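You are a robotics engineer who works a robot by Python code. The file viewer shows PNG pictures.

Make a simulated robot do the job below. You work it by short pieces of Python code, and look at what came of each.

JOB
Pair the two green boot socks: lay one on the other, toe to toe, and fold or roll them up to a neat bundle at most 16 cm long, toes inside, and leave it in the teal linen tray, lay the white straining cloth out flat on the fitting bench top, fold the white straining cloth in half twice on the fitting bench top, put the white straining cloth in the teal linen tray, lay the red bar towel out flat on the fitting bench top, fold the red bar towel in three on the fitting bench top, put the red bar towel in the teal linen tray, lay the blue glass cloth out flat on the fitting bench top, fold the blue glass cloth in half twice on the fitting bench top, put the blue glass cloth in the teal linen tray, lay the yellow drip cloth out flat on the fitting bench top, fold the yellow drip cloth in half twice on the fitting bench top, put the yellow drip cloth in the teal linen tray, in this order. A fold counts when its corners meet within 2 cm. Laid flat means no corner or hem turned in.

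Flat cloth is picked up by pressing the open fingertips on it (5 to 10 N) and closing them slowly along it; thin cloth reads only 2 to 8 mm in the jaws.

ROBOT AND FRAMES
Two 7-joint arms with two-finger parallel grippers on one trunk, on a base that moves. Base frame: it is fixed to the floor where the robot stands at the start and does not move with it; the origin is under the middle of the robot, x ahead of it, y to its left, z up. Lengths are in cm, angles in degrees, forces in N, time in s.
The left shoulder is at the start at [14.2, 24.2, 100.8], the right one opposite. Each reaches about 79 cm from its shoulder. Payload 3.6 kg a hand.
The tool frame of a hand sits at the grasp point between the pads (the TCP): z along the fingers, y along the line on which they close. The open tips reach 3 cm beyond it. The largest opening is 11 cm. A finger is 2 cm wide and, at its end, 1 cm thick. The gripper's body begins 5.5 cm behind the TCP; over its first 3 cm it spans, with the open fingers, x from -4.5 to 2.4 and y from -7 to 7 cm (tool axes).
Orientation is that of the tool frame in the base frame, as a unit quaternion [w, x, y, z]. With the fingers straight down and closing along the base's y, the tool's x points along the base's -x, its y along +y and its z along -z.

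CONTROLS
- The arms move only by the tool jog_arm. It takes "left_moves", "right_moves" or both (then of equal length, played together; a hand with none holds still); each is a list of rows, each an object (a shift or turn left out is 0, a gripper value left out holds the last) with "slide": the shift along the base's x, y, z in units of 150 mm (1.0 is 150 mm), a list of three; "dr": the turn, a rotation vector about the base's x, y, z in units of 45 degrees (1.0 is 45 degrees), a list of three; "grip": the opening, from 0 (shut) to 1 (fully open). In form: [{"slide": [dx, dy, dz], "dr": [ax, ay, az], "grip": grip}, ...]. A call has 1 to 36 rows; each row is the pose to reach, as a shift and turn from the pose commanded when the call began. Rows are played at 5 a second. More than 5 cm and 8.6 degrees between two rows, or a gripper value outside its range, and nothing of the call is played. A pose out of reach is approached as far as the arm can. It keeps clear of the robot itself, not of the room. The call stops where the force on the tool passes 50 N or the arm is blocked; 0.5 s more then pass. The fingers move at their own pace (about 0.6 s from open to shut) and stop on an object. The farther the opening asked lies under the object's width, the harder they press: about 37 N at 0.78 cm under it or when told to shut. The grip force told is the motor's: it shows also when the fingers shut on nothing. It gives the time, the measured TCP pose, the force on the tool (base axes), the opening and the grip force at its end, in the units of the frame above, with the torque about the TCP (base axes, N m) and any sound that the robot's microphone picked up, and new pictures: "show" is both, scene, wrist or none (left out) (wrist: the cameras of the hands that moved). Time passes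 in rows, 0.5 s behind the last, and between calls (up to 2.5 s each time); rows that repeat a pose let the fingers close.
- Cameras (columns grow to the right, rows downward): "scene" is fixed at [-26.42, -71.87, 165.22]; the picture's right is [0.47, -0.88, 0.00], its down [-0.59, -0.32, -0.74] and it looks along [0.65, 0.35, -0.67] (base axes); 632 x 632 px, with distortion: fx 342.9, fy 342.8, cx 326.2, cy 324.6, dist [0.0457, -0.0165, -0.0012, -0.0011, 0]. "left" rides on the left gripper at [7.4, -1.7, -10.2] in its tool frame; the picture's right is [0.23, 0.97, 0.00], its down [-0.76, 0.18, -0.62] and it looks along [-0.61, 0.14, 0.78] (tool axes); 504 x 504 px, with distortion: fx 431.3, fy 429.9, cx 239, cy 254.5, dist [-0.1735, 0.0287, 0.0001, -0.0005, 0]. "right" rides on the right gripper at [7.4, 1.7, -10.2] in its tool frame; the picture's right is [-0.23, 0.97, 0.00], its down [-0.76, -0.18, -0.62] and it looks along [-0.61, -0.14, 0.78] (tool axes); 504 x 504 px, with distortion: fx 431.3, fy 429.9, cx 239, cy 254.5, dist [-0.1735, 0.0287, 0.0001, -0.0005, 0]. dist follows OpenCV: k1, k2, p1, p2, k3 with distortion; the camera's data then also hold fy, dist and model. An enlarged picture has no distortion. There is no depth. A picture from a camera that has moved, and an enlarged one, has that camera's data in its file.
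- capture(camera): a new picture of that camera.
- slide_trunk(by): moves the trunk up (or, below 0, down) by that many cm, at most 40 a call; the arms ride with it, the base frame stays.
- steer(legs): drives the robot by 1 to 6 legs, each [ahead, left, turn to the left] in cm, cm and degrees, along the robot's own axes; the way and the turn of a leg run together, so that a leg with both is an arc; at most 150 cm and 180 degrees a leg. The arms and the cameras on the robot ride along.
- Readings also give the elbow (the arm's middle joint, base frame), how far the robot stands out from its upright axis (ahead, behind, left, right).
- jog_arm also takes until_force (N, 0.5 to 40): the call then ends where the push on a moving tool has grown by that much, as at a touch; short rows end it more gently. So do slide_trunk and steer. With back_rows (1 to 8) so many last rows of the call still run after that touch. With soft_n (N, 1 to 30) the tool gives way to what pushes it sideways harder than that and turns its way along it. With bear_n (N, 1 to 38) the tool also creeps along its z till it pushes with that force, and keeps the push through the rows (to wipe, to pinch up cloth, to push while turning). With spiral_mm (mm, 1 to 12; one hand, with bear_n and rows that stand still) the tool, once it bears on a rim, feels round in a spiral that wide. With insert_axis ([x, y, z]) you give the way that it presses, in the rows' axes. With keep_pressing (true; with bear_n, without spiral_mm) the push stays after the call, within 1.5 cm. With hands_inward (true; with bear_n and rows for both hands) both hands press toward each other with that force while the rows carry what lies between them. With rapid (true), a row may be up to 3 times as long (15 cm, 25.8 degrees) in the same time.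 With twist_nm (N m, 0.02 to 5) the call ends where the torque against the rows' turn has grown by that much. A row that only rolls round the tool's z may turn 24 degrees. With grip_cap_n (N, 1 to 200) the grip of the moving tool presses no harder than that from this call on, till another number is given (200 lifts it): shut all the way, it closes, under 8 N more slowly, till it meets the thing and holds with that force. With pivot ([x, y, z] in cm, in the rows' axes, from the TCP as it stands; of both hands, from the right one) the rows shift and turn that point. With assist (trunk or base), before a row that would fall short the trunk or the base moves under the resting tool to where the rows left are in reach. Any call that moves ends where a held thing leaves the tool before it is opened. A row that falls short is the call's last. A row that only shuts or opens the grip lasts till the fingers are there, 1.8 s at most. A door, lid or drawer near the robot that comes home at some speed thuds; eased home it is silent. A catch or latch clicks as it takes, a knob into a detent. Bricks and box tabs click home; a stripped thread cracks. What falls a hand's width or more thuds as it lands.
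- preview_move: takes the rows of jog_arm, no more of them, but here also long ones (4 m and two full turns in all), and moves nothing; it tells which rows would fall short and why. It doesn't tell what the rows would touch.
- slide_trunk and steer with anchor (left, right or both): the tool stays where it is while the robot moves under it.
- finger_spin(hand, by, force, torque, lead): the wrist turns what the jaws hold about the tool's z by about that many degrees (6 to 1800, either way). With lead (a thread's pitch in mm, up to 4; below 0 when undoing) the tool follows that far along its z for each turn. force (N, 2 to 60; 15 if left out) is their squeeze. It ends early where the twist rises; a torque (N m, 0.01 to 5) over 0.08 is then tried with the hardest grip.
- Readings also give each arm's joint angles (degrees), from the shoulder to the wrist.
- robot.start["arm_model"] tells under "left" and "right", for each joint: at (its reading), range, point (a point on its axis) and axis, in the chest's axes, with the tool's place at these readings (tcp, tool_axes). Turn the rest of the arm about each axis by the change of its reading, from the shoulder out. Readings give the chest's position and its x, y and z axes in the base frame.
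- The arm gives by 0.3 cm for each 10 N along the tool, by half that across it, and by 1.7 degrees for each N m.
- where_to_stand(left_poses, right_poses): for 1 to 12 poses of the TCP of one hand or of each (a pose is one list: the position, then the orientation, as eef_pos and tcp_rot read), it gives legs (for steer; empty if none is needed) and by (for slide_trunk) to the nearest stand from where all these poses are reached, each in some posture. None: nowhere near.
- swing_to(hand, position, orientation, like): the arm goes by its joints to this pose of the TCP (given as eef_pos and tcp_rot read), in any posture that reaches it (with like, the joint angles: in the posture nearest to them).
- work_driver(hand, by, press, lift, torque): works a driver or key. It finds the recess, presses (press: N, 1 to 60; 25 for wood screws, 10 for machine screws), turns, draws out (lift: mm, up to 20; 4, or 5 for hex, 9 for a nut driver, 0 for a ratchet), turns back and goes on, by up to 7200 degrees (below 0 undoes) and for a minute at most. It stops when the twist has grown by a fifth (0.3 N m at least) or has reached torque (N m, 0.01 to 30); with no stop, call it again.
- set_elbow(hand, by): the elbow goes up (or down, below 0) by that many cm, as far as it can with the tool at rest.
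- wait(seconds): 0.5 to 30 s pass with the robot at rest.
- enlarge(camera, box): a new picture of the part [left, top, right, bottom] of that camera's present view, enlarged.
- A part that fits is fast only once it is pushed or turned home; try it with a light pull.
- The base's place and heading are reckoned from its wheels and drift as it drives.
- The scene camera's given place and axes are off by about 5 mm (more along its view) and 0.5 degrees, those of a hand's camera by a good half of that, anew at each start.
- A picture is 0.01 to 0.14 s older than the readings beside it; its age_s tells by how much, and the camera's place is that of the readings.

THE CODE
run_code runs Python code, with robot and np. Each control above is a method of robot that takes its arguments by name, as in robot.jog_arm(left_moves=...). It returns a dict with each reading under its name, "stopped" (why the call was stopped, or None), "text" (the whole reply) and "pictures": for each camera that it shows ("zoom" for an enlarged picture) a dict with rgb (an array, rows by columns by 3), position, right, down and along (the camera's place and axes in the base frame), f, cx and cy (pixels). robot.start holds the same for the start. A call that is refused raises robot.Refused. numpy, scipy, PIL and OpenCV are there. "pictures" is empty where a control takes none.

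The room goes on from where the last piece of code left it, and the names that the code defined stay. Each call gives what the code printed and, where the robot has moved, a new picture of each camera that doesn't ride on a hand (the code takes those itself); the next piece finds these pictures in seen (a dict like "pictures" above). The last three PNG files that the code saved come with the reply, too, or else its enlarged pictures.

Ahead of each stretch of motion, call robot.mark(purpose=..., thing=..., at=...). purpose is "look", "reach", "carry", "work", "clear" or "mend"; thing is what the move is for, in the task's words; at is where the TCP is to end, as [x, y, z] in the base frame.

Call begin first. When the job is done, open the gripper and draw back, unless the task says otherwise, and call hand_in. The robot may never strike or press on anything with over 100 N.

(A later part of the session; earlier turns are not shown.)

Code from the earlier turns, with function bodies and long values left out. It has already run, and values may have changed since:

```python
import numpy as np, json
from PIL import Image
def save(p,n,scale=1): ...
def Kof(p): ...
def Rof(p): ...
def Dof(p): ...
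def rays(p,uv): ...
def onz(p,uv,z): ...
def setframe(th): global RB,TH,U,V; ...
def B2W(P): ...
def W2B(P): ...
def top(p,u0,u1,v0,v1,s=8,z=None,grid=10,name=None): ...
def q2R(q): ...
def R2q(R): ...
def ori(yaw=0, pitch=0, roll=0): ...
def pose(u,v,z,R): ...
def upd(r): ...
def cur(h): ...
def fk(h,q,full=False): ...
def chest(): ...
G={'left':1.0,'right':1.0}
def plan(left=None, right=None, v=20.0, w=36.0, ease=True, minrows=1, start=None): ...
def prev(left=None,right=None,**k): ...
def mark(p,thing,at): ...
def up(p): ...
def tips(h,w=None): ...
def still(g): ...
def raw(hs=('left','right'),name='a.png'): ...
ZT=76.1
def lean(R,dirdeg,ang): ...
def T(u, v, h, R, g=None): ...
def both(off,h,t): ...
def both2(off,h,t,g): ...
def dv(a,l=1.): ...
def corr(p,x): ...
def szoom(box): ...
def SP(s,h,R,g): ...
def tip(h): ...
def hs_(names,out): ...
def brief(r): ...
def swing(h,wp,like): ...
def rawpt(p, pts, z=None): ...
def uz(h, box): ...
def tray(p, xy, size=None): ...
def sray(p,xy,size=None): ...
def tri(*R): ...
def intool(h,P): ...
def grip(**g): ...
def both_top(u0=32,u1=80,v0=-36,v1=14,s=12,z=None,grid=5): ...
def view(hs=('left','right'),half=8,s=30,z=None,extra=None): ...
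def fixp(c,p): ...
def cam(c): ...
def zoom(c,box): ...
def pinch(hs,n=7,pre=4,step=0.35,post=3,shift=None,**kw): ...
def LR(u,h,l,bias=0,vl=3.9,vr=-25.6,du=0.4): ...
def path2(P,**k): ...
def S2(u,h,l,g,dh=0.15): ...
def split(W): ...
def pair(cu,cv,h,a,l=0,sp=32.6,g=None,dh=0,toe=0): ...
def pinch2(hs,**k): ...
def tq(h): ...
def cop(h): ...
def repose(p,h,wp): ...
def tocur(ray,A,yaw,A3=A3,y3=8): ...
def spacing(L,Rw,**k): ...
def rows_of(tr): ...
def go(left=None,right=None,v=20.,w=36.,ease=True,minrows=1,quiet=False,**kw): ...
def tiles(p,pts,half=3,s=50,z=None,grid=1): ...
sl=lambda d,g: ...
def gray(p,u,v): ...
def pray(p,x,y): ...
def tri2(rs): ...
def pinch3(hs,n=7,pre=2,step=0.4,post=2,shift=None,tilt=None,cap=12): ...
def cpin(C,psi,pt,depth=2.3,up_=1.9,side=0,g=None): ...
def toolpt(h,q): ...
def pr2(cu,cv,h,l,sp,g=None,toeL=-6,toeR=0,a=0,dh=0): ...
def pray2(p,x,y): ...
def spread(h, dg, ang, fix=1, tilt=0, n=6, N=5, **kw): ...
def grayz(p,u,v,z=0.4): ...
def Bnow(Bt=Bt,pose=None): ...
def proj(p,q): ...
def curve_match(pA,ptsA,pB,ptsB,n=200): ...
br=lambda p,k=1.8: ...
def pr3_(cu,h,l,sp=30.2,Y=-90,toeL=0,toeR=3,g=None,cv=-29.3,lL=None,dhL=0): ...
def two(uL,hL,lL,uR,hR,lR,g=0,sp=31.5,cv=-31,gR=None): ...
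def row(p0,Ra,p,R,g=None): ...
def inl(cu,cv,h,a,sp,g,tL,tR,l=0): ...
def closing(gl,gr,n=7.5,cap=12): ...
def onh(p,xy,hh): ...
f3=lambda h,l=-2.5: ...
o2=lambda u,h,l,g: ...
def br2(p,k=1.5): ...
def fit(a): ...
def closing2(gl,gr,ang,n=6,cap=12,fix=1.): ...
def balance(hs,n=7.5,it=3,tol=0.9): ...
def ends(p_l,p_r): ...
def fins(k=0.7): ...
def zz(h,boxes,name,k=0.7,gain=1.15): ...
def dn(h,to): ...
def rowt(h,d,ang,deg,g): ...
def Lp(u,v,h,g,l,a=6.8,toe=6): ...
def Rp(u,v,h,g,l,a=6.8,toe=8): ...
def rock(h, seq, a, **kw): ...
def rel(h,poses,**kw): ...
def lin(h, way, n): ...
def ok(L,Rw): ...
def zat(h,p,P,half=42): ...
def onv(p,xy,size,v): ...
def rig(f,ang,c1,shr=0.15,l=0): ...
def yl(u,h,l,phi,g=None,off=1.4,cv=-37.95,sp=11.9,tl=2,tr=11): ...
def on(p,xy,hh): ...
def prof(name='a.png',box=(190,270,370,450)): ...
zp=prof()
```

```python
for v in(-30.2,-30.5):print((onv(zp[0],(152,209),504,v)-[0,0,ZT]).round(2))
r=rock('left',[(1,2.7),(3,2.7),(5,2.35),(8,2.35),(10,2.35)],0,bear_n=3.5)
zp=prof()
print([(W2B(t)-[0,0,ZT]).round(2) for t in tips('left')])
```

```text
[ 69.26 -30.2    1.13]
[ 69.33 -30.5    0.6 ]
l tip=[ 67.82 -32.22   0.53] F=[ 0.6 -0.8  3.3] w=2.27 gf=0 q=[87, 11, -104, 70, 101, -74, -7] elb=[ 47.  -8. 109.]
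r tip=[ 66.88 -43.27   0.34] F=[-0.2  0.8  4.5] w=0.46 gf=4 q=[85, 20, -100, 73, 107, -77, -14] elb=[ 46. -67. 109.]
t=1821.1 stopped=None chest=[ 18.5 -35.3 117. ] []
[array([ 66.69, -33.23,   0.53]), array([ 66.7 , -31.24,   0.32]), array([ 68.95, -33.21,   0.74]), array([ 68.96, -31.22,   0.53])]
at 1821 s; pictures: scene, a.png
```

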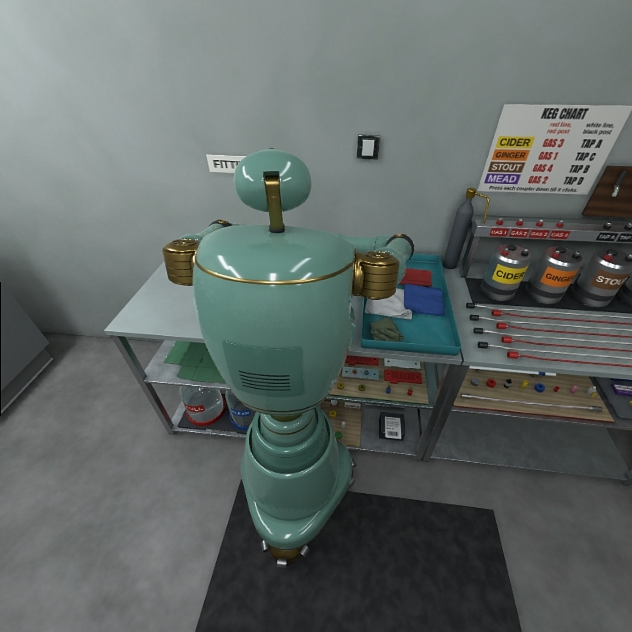

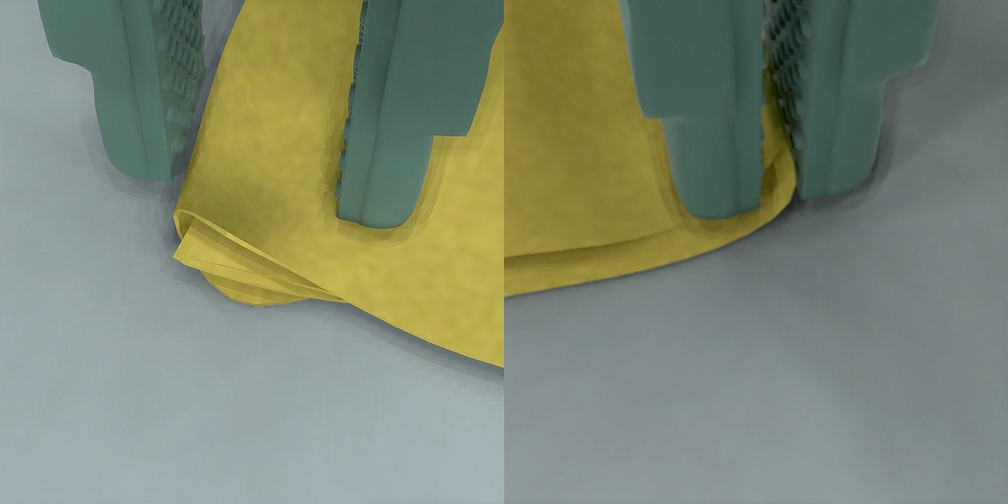

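```python
r=rock('left',[(2,2.3),(4,1.95),(7,1.95),(9,1.95)],0,bear_n=3.5)
zp=prof()
print([(W2B(t)-[0,0,ZT]).round(2) for t in tips('left')])
zq=zz('left',[[215,300,325,410]],'b.png')
```

```text
l tip=[ 67.53 -32.33   0.86] F=[0.3 0.3 3.7] w=1.91 gf=0 q=[88, 14, -107, 81, 86, -69, 4] elb=[ 47.  -6. 110.]
r tip=[ 66.87 -43.26   0.35] F=[ 0.1 -0.3  4.1] w=0.46 gf=4 q=[85, 20, -100, 73, 107, -77, -14] elb=[ 46. -67. 109.]
t=1822.6 stopped=None chest=[ 18.5 -35.3 117. ] []
[array([ 66.58, -33.33,   0.73]), array([ 66.62, -31.34,   0.52]), array([ 68.43, -33.32,   1.21]), array([ 68.47, -31.33,   1.  ])]
at 1823 s; pictures: scene, a.png, b.png
```

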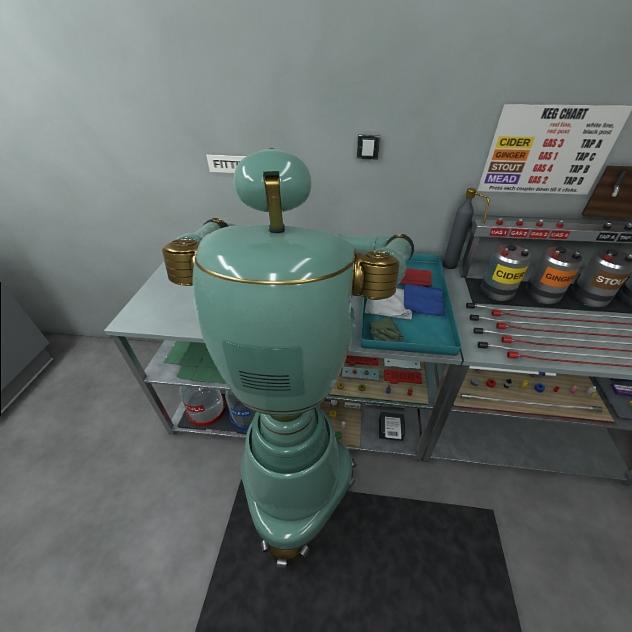

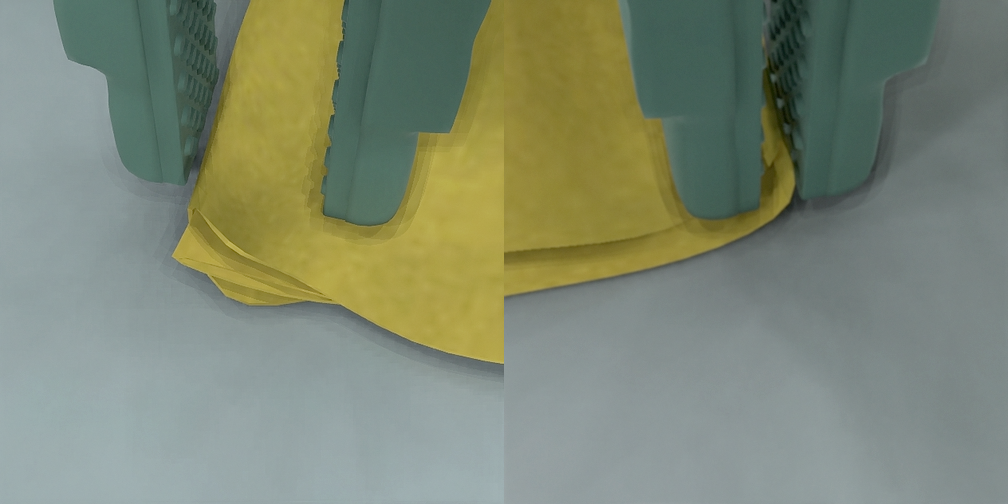

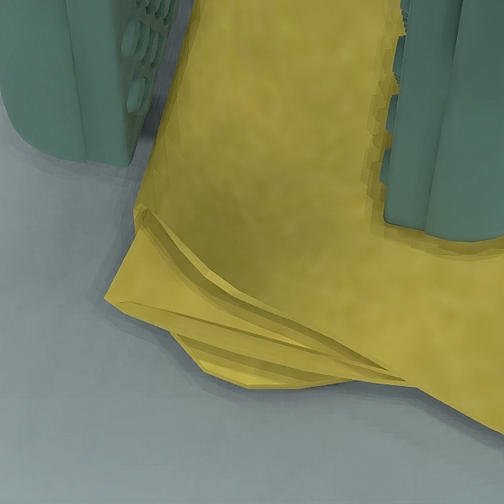

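```python
r=rock('left',[(0,1.6),(-2,1.6),(-4,1.27),(-6,1.27)],0,bear_n=3.5)
zp=prof()
print([(W2B(t)-[0,0,ZT]).round(2) for t in tips('left')])
zq=zz('left',[[215,300,325,410]],'b.png')
```

```text
l tip=[ 67.39 -32.34   0.53] F=[ 1.1 -1.2  4.1] w=1.22 gf=1 q=[88, 13, -105, 76, 94, -71, -2] elb=[ 47.  -7. 110.]
r tip=[ 66.87 -43.24   0.34] F=[1.1 1.5 4.4] w=0.46 gf=4 q=[85, 20, -100, 73, 107, -77, -14] elb=[ 46. -67. 109.]
t=1823.9 stopped=None chest=[ 18.5 -35.3 117. ] []
[array([ 66.78, -33.33,   0.55]), array([ 66.8 , -31.35,   0.33]), array([ 67.98, -33.33,   0.73]), array([ 68.01, -31.34,   0.52])]
at 1824 s; pictures: scene, a.png, b.png
```

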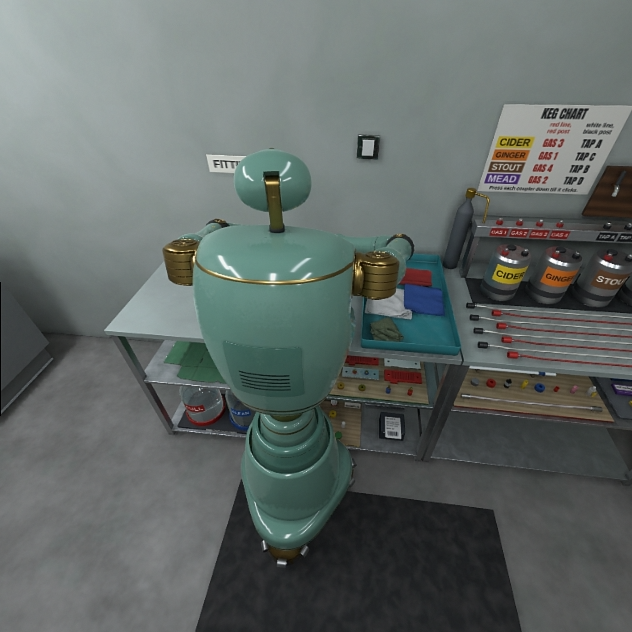

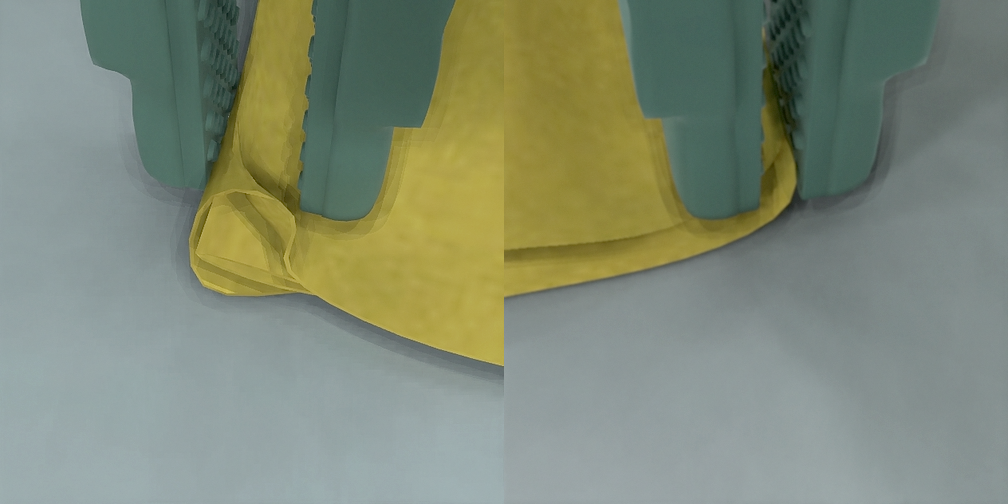

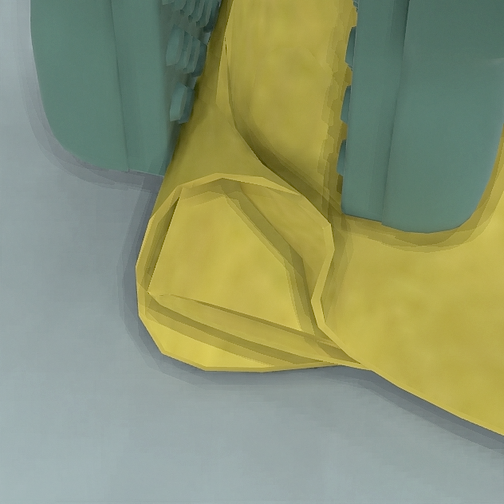

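```python
r=rock('left',[(-3,0.9),(-6,0.9),(-9,0.55),(-9,0.55)],0,bear_n=3.0)
zp=prof()
print([(W2B(t)-[0,0,ZT]).round(2) for t in tips('left')])
zq=zz('left',[[215,290,325,400]],'b.png')
```

```text
l tip=[ 67.1  -32.29   0.92] F=[ 0.2 -0.6 -0.9] w=0.62 gf=2 q=[87, 10, -102, 66, 108, -79, -10] elb=[ 47.  -8. 109.]
r tip=[ 66.88 -43.29   0.37] F=[-0.7  0.8  0.7] w=0.46 gf=3 q=[85, 20, -100, 73, 107, -77, -13] elb=[ 46. -67. 109.]
t=1825.7 stopped=stopped in row 4 (left hand): the held thing left the tool; the commanded pose is now the measured one chest=[ 18.5 -35.5 117. ] ['stopped in row 4 (left hand): the held thing left the tool; the commanded pose is now the measured one']
[array([ 66.8 , -33.29,   1.02]), array([ 66.78, -31.3 ,   0.81]), array([ 67.42, -33.28,   1.02]), array([ 67.4 , -31.29,   0.81])]
at 1826 s; pictures: scene, a.png, b.png
```

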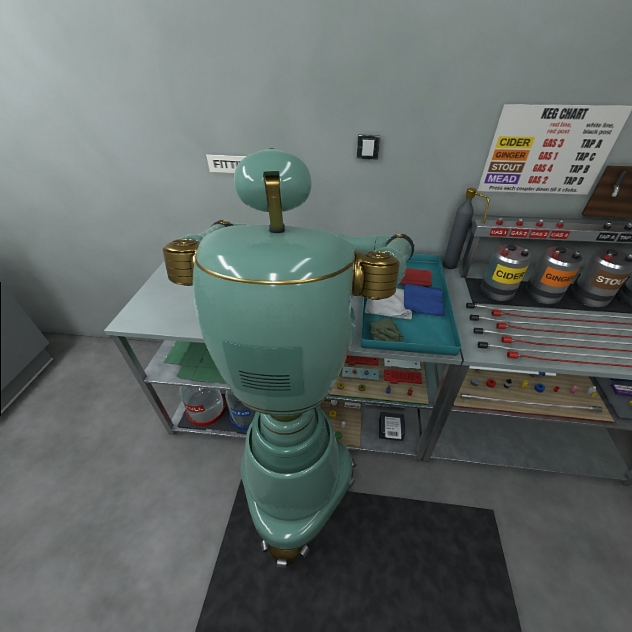

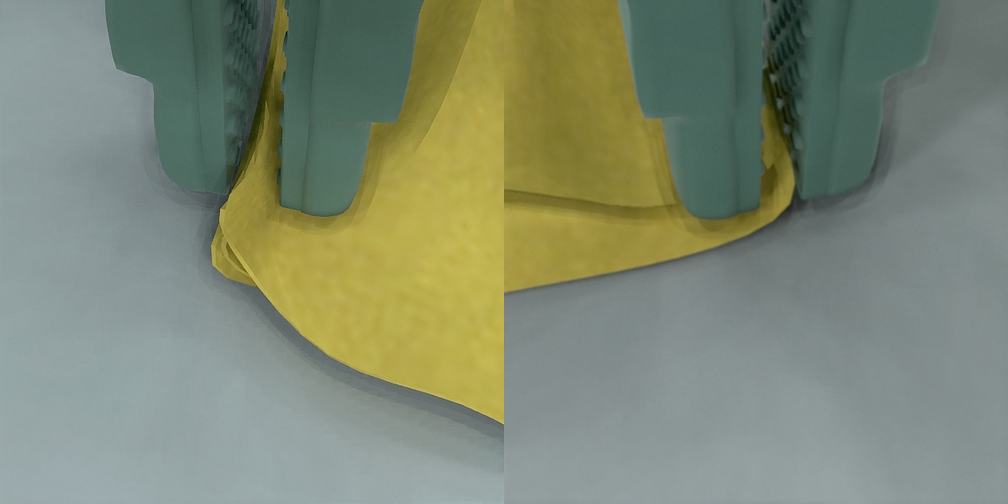

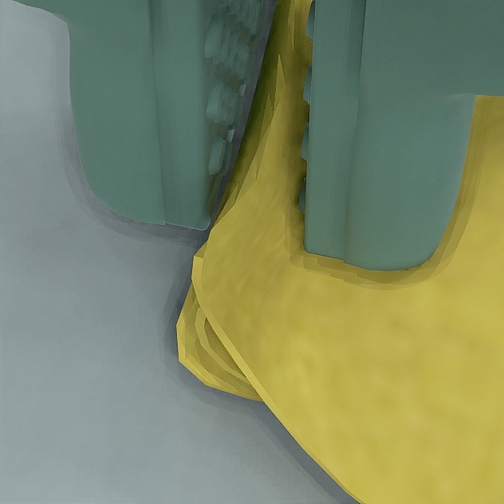

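```python
ps=both_top(48,76,-52,-24,s=20,grid=2)
print(G)
```

```text
{'left': 0.05, 'right': 0.03363636363636364}
at 1826 s; pictures: t2.png, a.png, b.png
```

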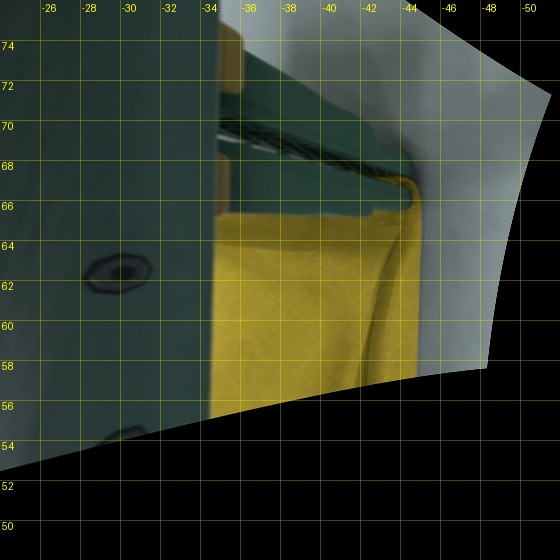

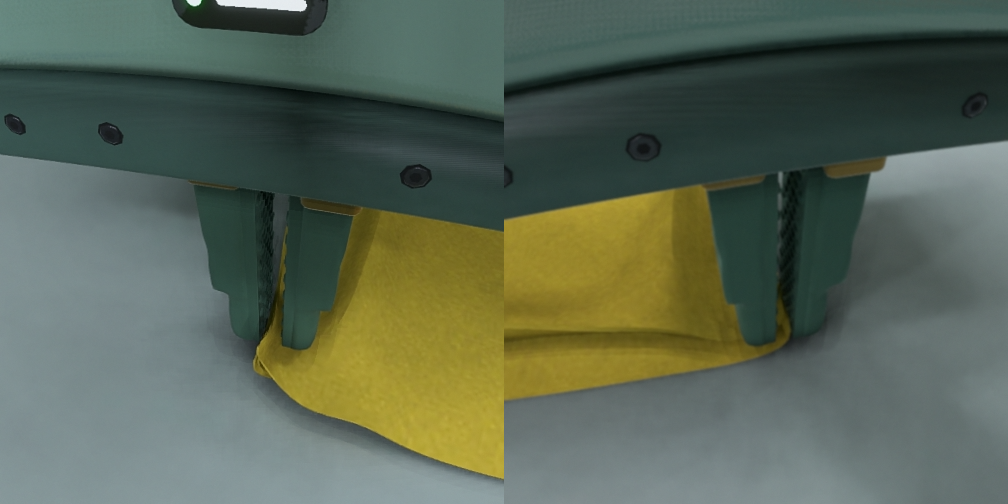

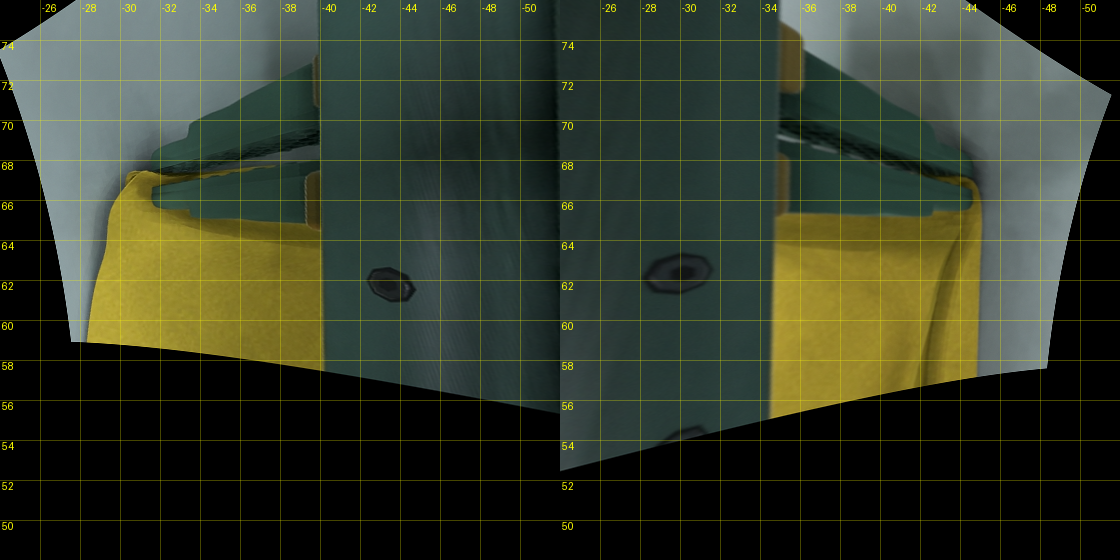

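```python
L=[Lp(67.3,-32.3,1.6,1.8,0,a=0,toe=6),Lp(67.2,-32.0,4,4,0,a=0,toe=6),Lp(63,-30.5,8,5.5,0,a=0,toe=6)]
t=ok(L,None);print(t[:200])
mark('mend','yellow drip cloth',L[-1][0])
r=go(L,None,v=7)
ps=both_top(48,76,-52,-24,s=20,grid=2)
```

```text
every row is in reach
l tip=[ 62.91 -30.46   7.76] F=[-0.1 -0.2 -0.1] w=5.53 gf=0 q=[95, 20, -101, 88, 111, -85, 3] elb=[ 46.  -3. 114.]
r tip=[ 66.88 -43.26   0.37] F=[0.2 0.3 0.7] w=0.46 gf=4 q=[85, 20, -100, 73, 107, -77, -13] elb=[ 46. -67. 109.]
t=1828.7 stopped=None chest=[ 18.5 -35.5 117. ] []
at 1829 s; pictures: scene, t2.png, a.png, b.png
```

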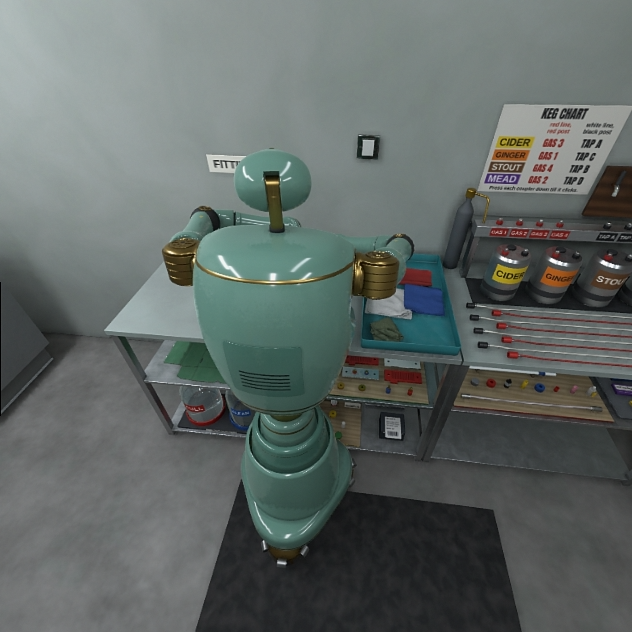

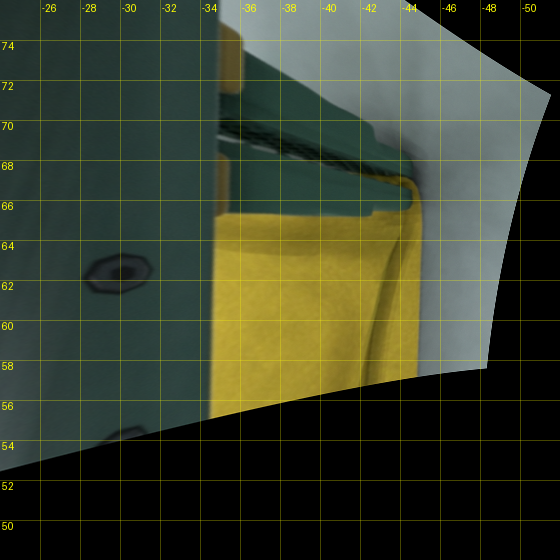

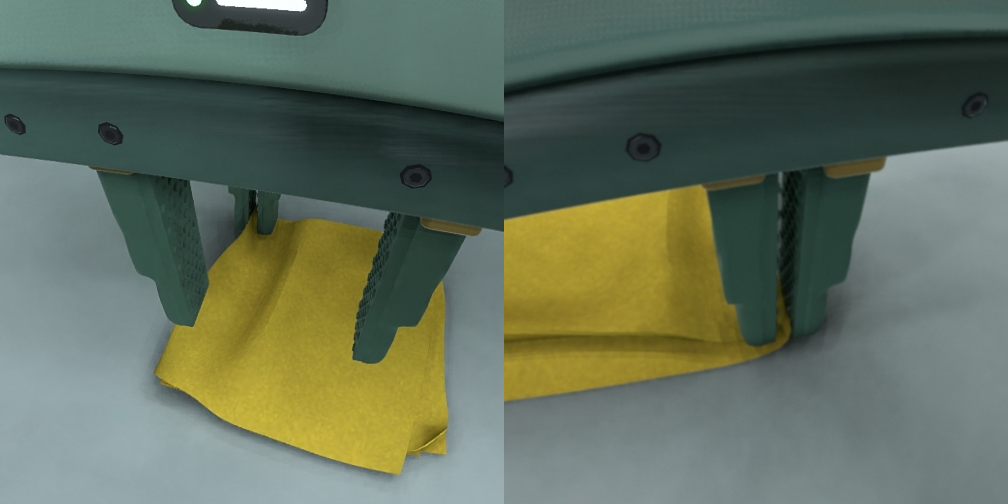

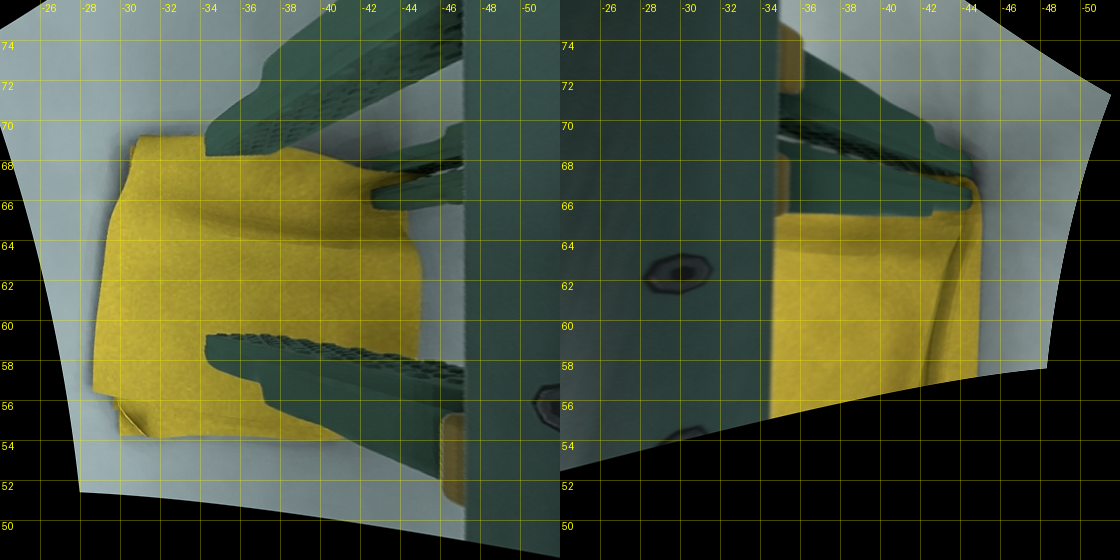

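```python
za=zz('left',[[140,340,240,440],[375,400,459,484]],'a.png')
print(on(za[1],(155,445),0.4))
```

```text
[ 56.57 -28.32   0.4 ]
at 1829 s; pictures: a.png
```

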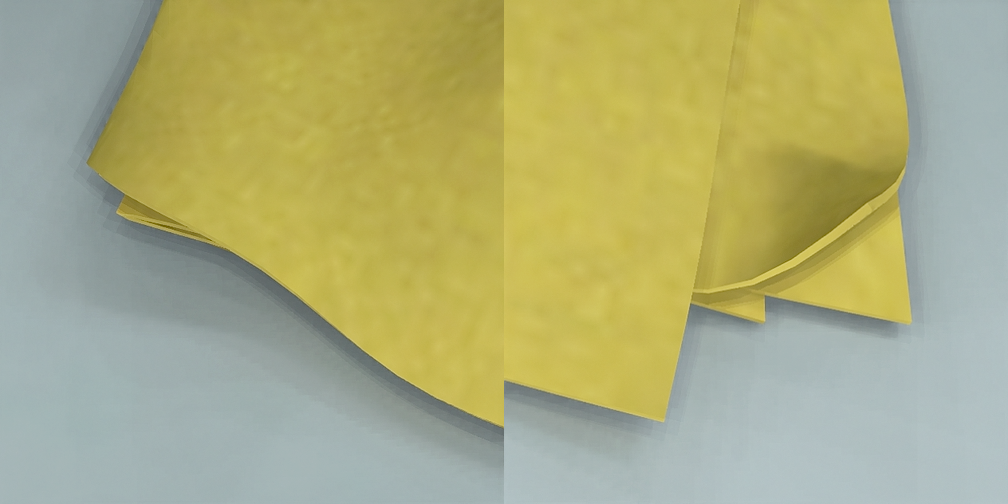

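```python
print([on(za[1],(x-504,y),hh) for x,y,hh in[(664,421,.4),(764,322,.1),(911,322,.2),(903,178,1.1)]])
Rw=[Rp(66.3,-43,4,None,0,a=0,toe=3),Rp(62.5,-42,12,None,0,a=0,toe=-15),Rp(56,-41.3,19.5,None,0,a=0,toe=-33),Rp(49.8,-41,22.6,None,0,a=0,toe=-42)]
L=[Lp(61,-27,10,5,0,a=0,toe=14),Lp(57.5,-24.5,13,4.5,0,a=0,toe=30),Lp(53,-24.5,15,4,0,a=0,toe=45),Lp(49.8,-26,16,3.5,0,a=0,toe=55)]
t=ok(L,Rw);print(t[:400])
if 'every' in t:
    mark('mend','yellow drip cloth',Rw[-1][0])
    r=go(L,Rw,v=9,w=20)
    robot.wait(seconds=1)
    pl=cam('left');pr=cam('right')
    Image.fromarray(np.hstack([up(pl),up(pr)])).save('a.png')
    fins()
```

```text
[array([ 56.53, -28.52,   0.4 ]), array([ 55.57, -29.66,   0.1 ]), array([ 54.31, -29.93,   0.2 ]), array([ 54.6 , -30.81,   1.1 ])]
every row is in reach
l tip=[ 49.81 -26.04  16.11] F=[ 1.  -1.  -1.2] w=3.49 gf=0 q=[70, 65, -79, 128, 119, -45, -37] elb=[ 30.  16. 109.]
r tip=[ 49.68 -40.99  22.61] F=[ 0.2 -0.2  0.2] w=0.46 gf=3 q=[131, -11, -120, 97, 162, -120, 42] elb=[ 43. -51. 131.]
t=1833.7 stopped=None chest=[ 18.5 -35.5 116.9] []
at 1835 s; pictures: scene, a.png, c.png
```

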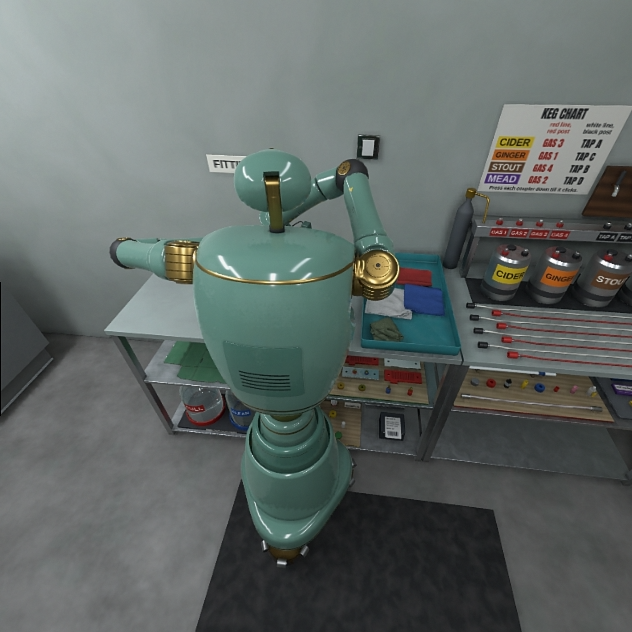

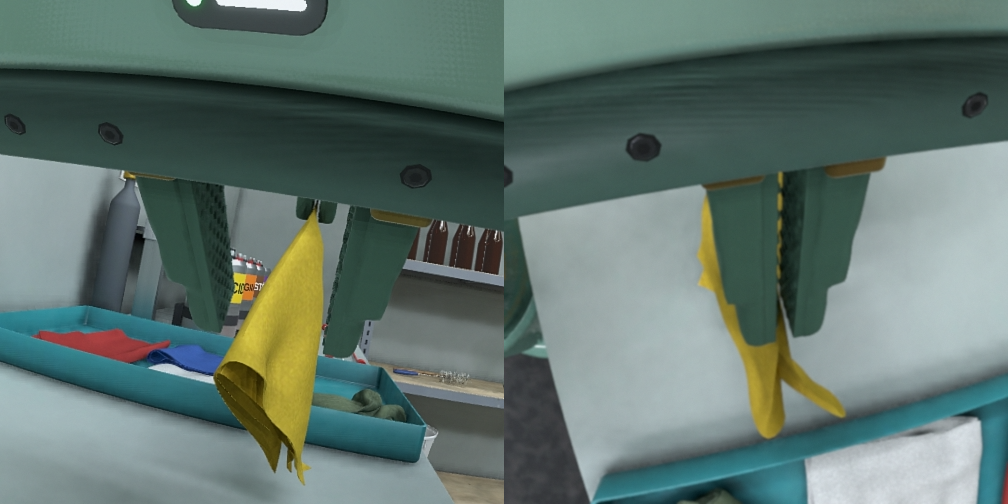

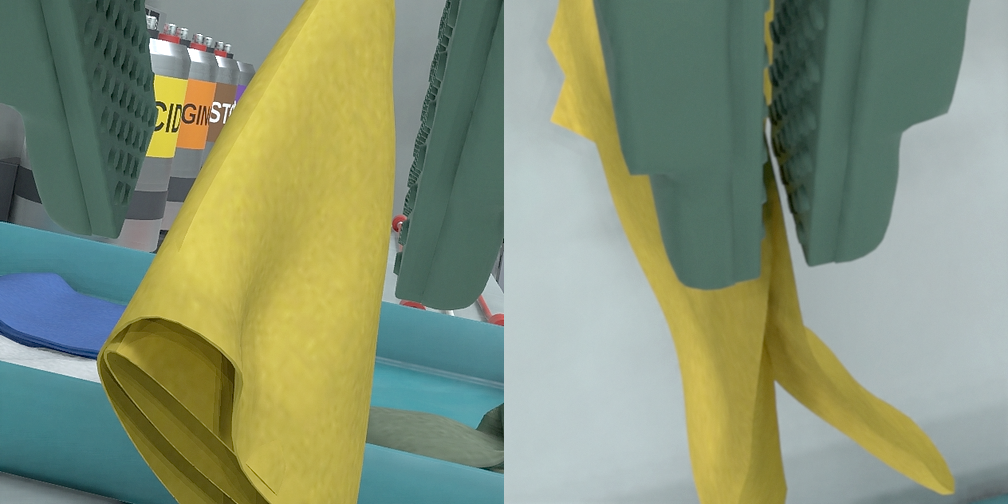

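```python
h1=zz('left',[[200,335,310,445],[245,415,329,499]],'a.png')
h1r=zz('right',[[180,180,280,330]],'b.png') if False else None
pl1=pl
zz('right',[[170,170,320,320]],'b.png');
for nm,p,xy in(('apex',h1[0],(75,170)),):
    for v in(-32,-34,-36):print(nm,(onv(p,xy,504,v)-[0,0,ZT]).round(2))
```

```text
apex [ 52.82 -32.    12.21]
apex [ 53.24 -34.    11.69]
apex [ 53.65 -36.    11.18]
at 1835 s; pictures: a.png, b.png
```

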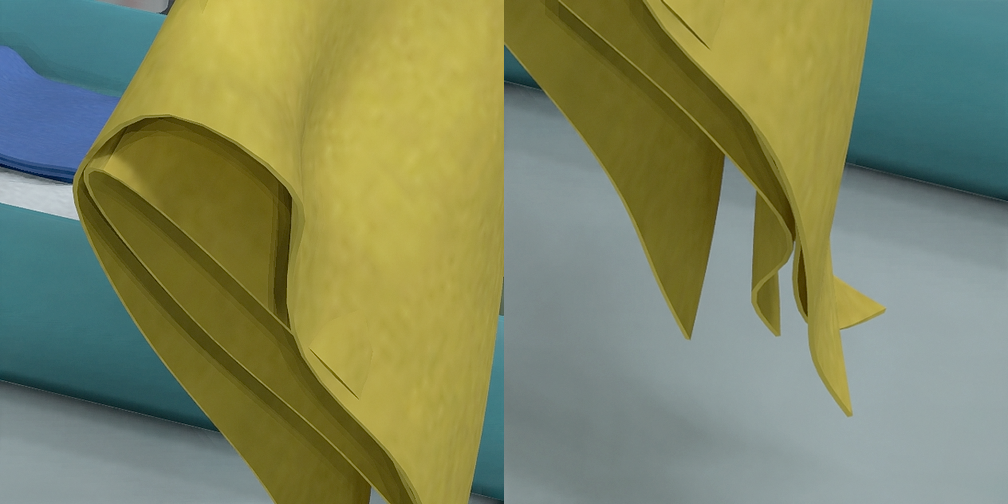

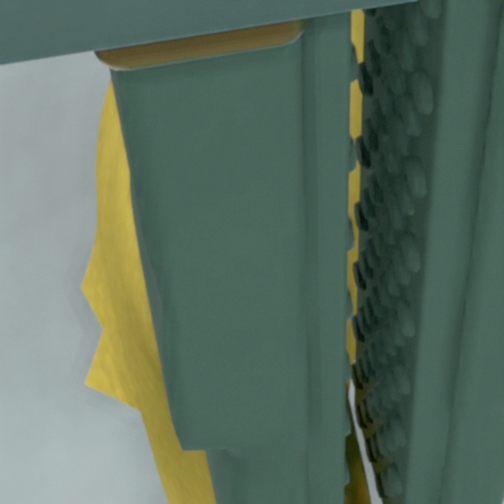

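```python
h1r=zz('right',[[170,170,320,320]],'b.png')
for a in[(850-504,415),(885-504,311)]:
    for b in[(81,286),(86,383)]:print(a,b,tri(tray(h1[1],a),tray(h1r[0],b)))
L=[Lp(52.8,-29.5,14.5,4.6,0,a=0,toe=55)]
t=ok(L,None);print(t[:200])
mark('reach','yellow drip cloth',L[-1][0])
r=go(L,None,v=9)
pl=cam('left');Image.fromarray(up(pl)).save('c.png')
h2=[zat('left',pl,(52.8,-34,11.5),65),zat('left',pl,(49.8,-39,4.5),50)]
Image.fromarray(np.clip((np.hstack([up(z) for z in h2])/255)**0.7*1.15*255,0,255).astype(np.uint8)).save('a.png')
```

```text
(346, 415) (81, 286) (array([ 46.96, -39.64,   3.95]), [0.05, 0.05])
(346, 415) (86, 383) (array([ 46.74, -42.02,   2.81]), [0.04, 0.04])
(381, 311) (81, 286) (array([ 46.87, -39.56,   5.3 ]), [0.15, 0.15])
(381, 311) (86, 383) (array([ 46.66, -41.83,   4.32]), [0.08, 0.08])
every row is in reach
l tip=[ 52.91 -29.46  14.36] F=[ 0.8  0.2 -0.4] w=4.58 gf=0 q=[71, 55, -80, 120, 116, -45, -35] elb=[ 35.  13. 107.]
r tip=[ 49.7  -41.04  22.63] F=[-0.4 -0.5 -0.6] w=0.46 gf=4 q=[131, -11, -120, 97, 162, -120, 42] elb=[ 43. -51. 131.]
t=1836.4 stopped=None chest=[ 18.5 -35.5 116.9] []
at 1836 s; pictures: scene, b.png, c.png, a.png
```

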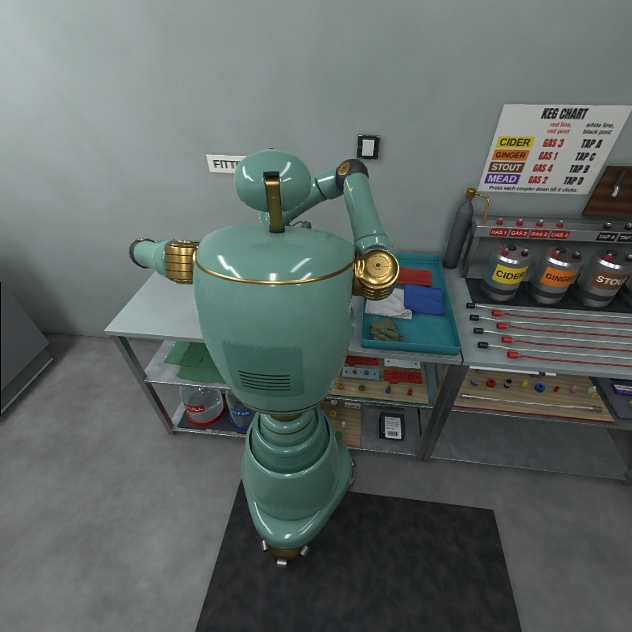

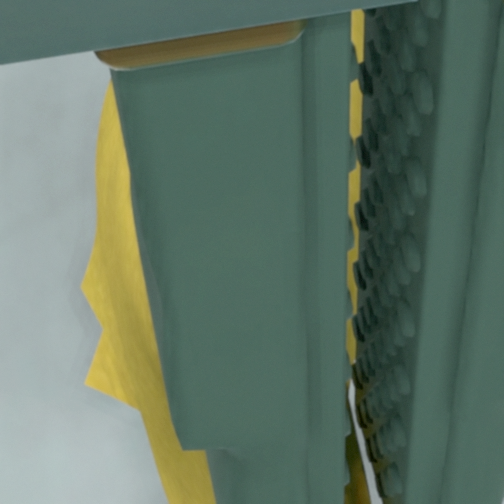

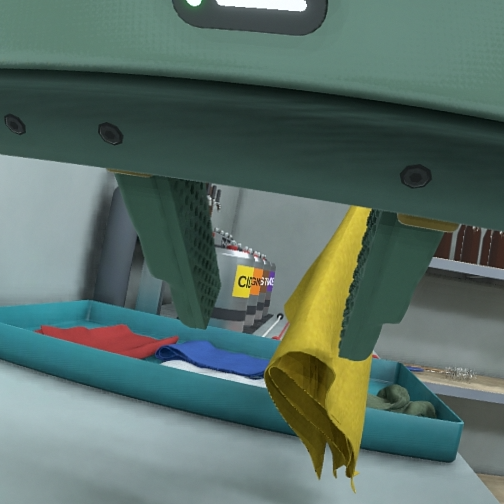

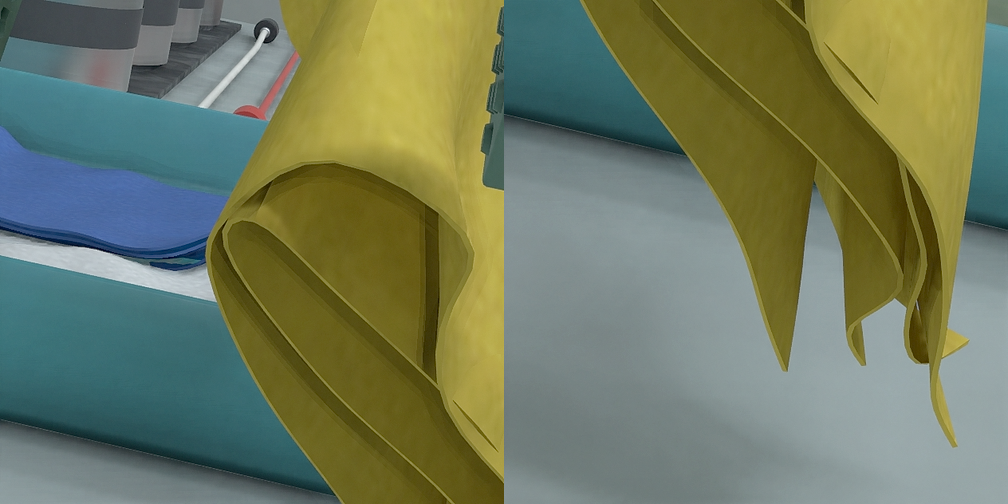

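```python
P={}
for nm,i,a,b in[('inner',0,(92,170),(231,222)),('outtop',0,(160,116),(335,162)),('bulge',0,(293,195),(472,255)),('kink',0,(291,330),(441,385)),('F1',1,(186,338),(282,371)),('F2',1,(275,335),(359,365)),('F3',1,(381,311),(465,342)),('F4',1,(346,415),(450,446))]:
    x,e=tri(tray(h1[i],a),tray(h2[i],b));P[nm]=x;print(nm,x.round(2),e)
ks=['F1','F2','F3','F4']
for i in range(4):
    for j in range(i):print(ks[j],ks[i],np.linalg.norm(P[ks[i]]-P[ks[j]]).round(2))
g=tip('right');print({k:round(float(np.linalg.norm(v-g)),2) for k,v in P.items()})
```

```text
inner [ 53.15 -34.64  11.59] [0.01, 0.01]
outtop [ 51.95 -31.86  13.06] [0.02, 0.02]
bulge [ 50.31 -32.23  12.37] [0.05, 0.05]
kink [ 50.22 -34.43  10.24] [0.0, 0.0]
F1 [ 49.07 -42.96   2.81] [0.01, 0.01]
F2 [ 47.85 -44.     2.69] [0.01, 0.01]
F3 [ 46.49 -43.31   3.68] [0.0, 0.0]
F4 [ 46.82 -41.3    3.15] [0.01, 0.01]
F1 F2 1.6
F1 F3 2.74
F2 F3 1.82
F1 F4 2.81
F2 F4 2.92
F3 F4 2.11
{'inner': 13.22, 'outtop': 13.45, 'bulge': 13.53, 'kink': 14.05, 'F1': 19.92, 'F2': 20.24, 'F3': 19.35, 'F4': 19.7}
at 1836 s; pictures: none, as the robot has not moved
```

```python
def strad(apex,a,toe,depth,along,lat,g):
    R=lean(ori(-90+a,toe),a,1e-6);x,y,z=[W2B(R.apply(e)) for e in np.eye(3)]
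    n=y*np.sign(y[0])  # toward the far side
    p=np.array(apex)+z*depth-x*along+n*lat
    return T(*p,R,g),p
for a in(-35,-28,-20):
    w,p=strad(P['inner'],a,57,-3.2,1.4,-0.6,5.0);w2,p2=strad(P['inner'],a,57,2,1.6,-0.3,3.0)
    t=ok([w,w2],None);print(a,p.round(2),p2.round(2),t[:200])
    if 'every' in t:break
if 'every' in t:
    AY=a
    mark('reach','yellow drip cloth',w[0])
    r=go([w],None,v=9,w=25)
    pl=cam('left');Image.fromarray(up(pl)).save('c.png')
    h3=[zat('left',pl,P['inner'],70),zat('left',pl,P['F3'],55)]
    Image.fromarray(np.clip((np.hstack([up(z) for z in h3])/255)**0.7*1.15*255,0,255).astype(np.uint8)).save('a.png')
```

```text
-35 [ 53.76 -32.72  14.5 ] [ 51.45 -36.55  11.84] every row is in reach
l tip=[ 53.71 -32.66  14.59] F=[ 0.3 -0.  -0.3] w=5.01 gf=0 q=[76, 34, -79, 90, 150, -86, -57] elb=[ 42.   4. 106.]
r tip=[ 49.69 -41.05  22.63] F=[-0.1 -0.3  0.4] w=0.46 gf=3 q=[131, -11, -120, 97, 161, -120, 42] elb=[ 44. -51. 131.]
t=1838.6 stopped=None chest=[ 18.5 -35.5 117. ] []
at 1839 s; pictures: scene, c.png, a.png
```

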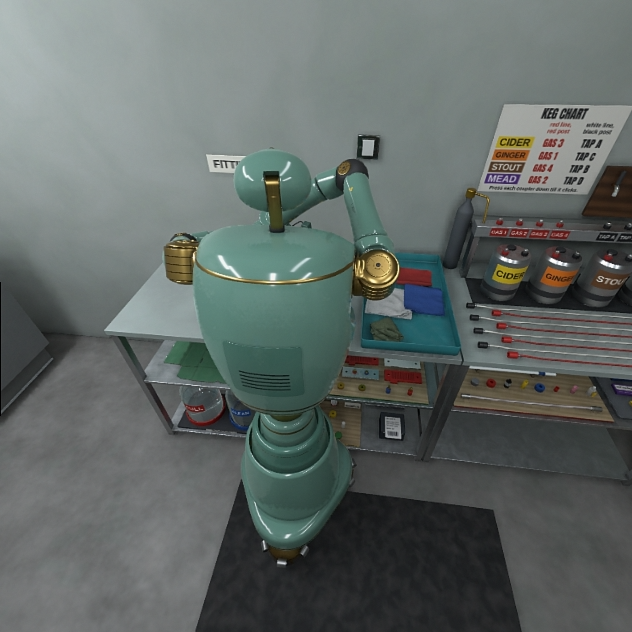

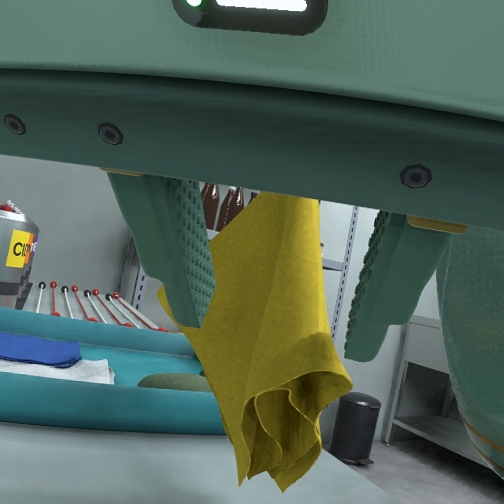

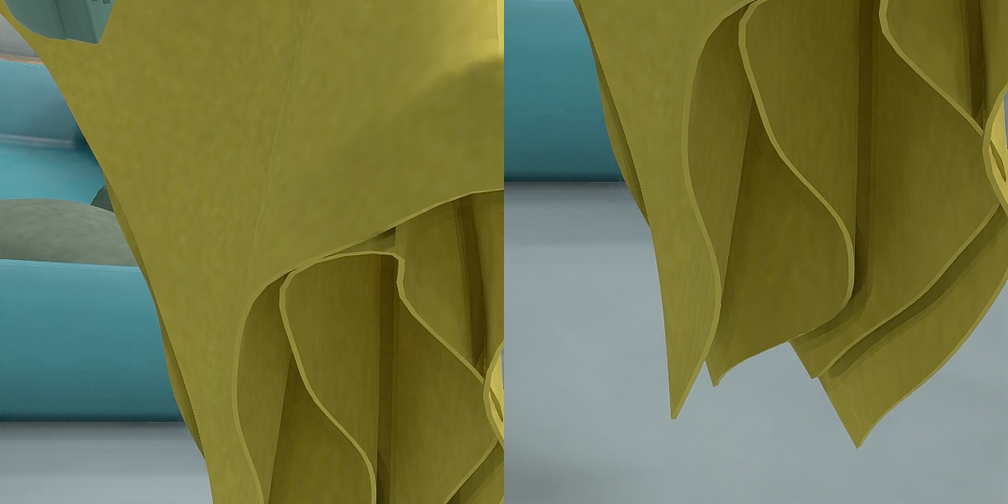

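```python
h4=zz('left',[[230,355,370,495]],'a.png',k=0.6,gain=1.2)
Image.fromarray(np.clip((np.hstack([up(h2[0]),up(h1[0])])/255)**0.6*1.2*255,0,255).astype(np.uint8)).save('b.png')
print([proj(pl,P[k]) for k in ks])
```

```text
[array([222., 485.]), array([233., 478.]), array([259., 469.]), array([267., 491.])]
at 1839 s; pictures: a.png, b.png
```

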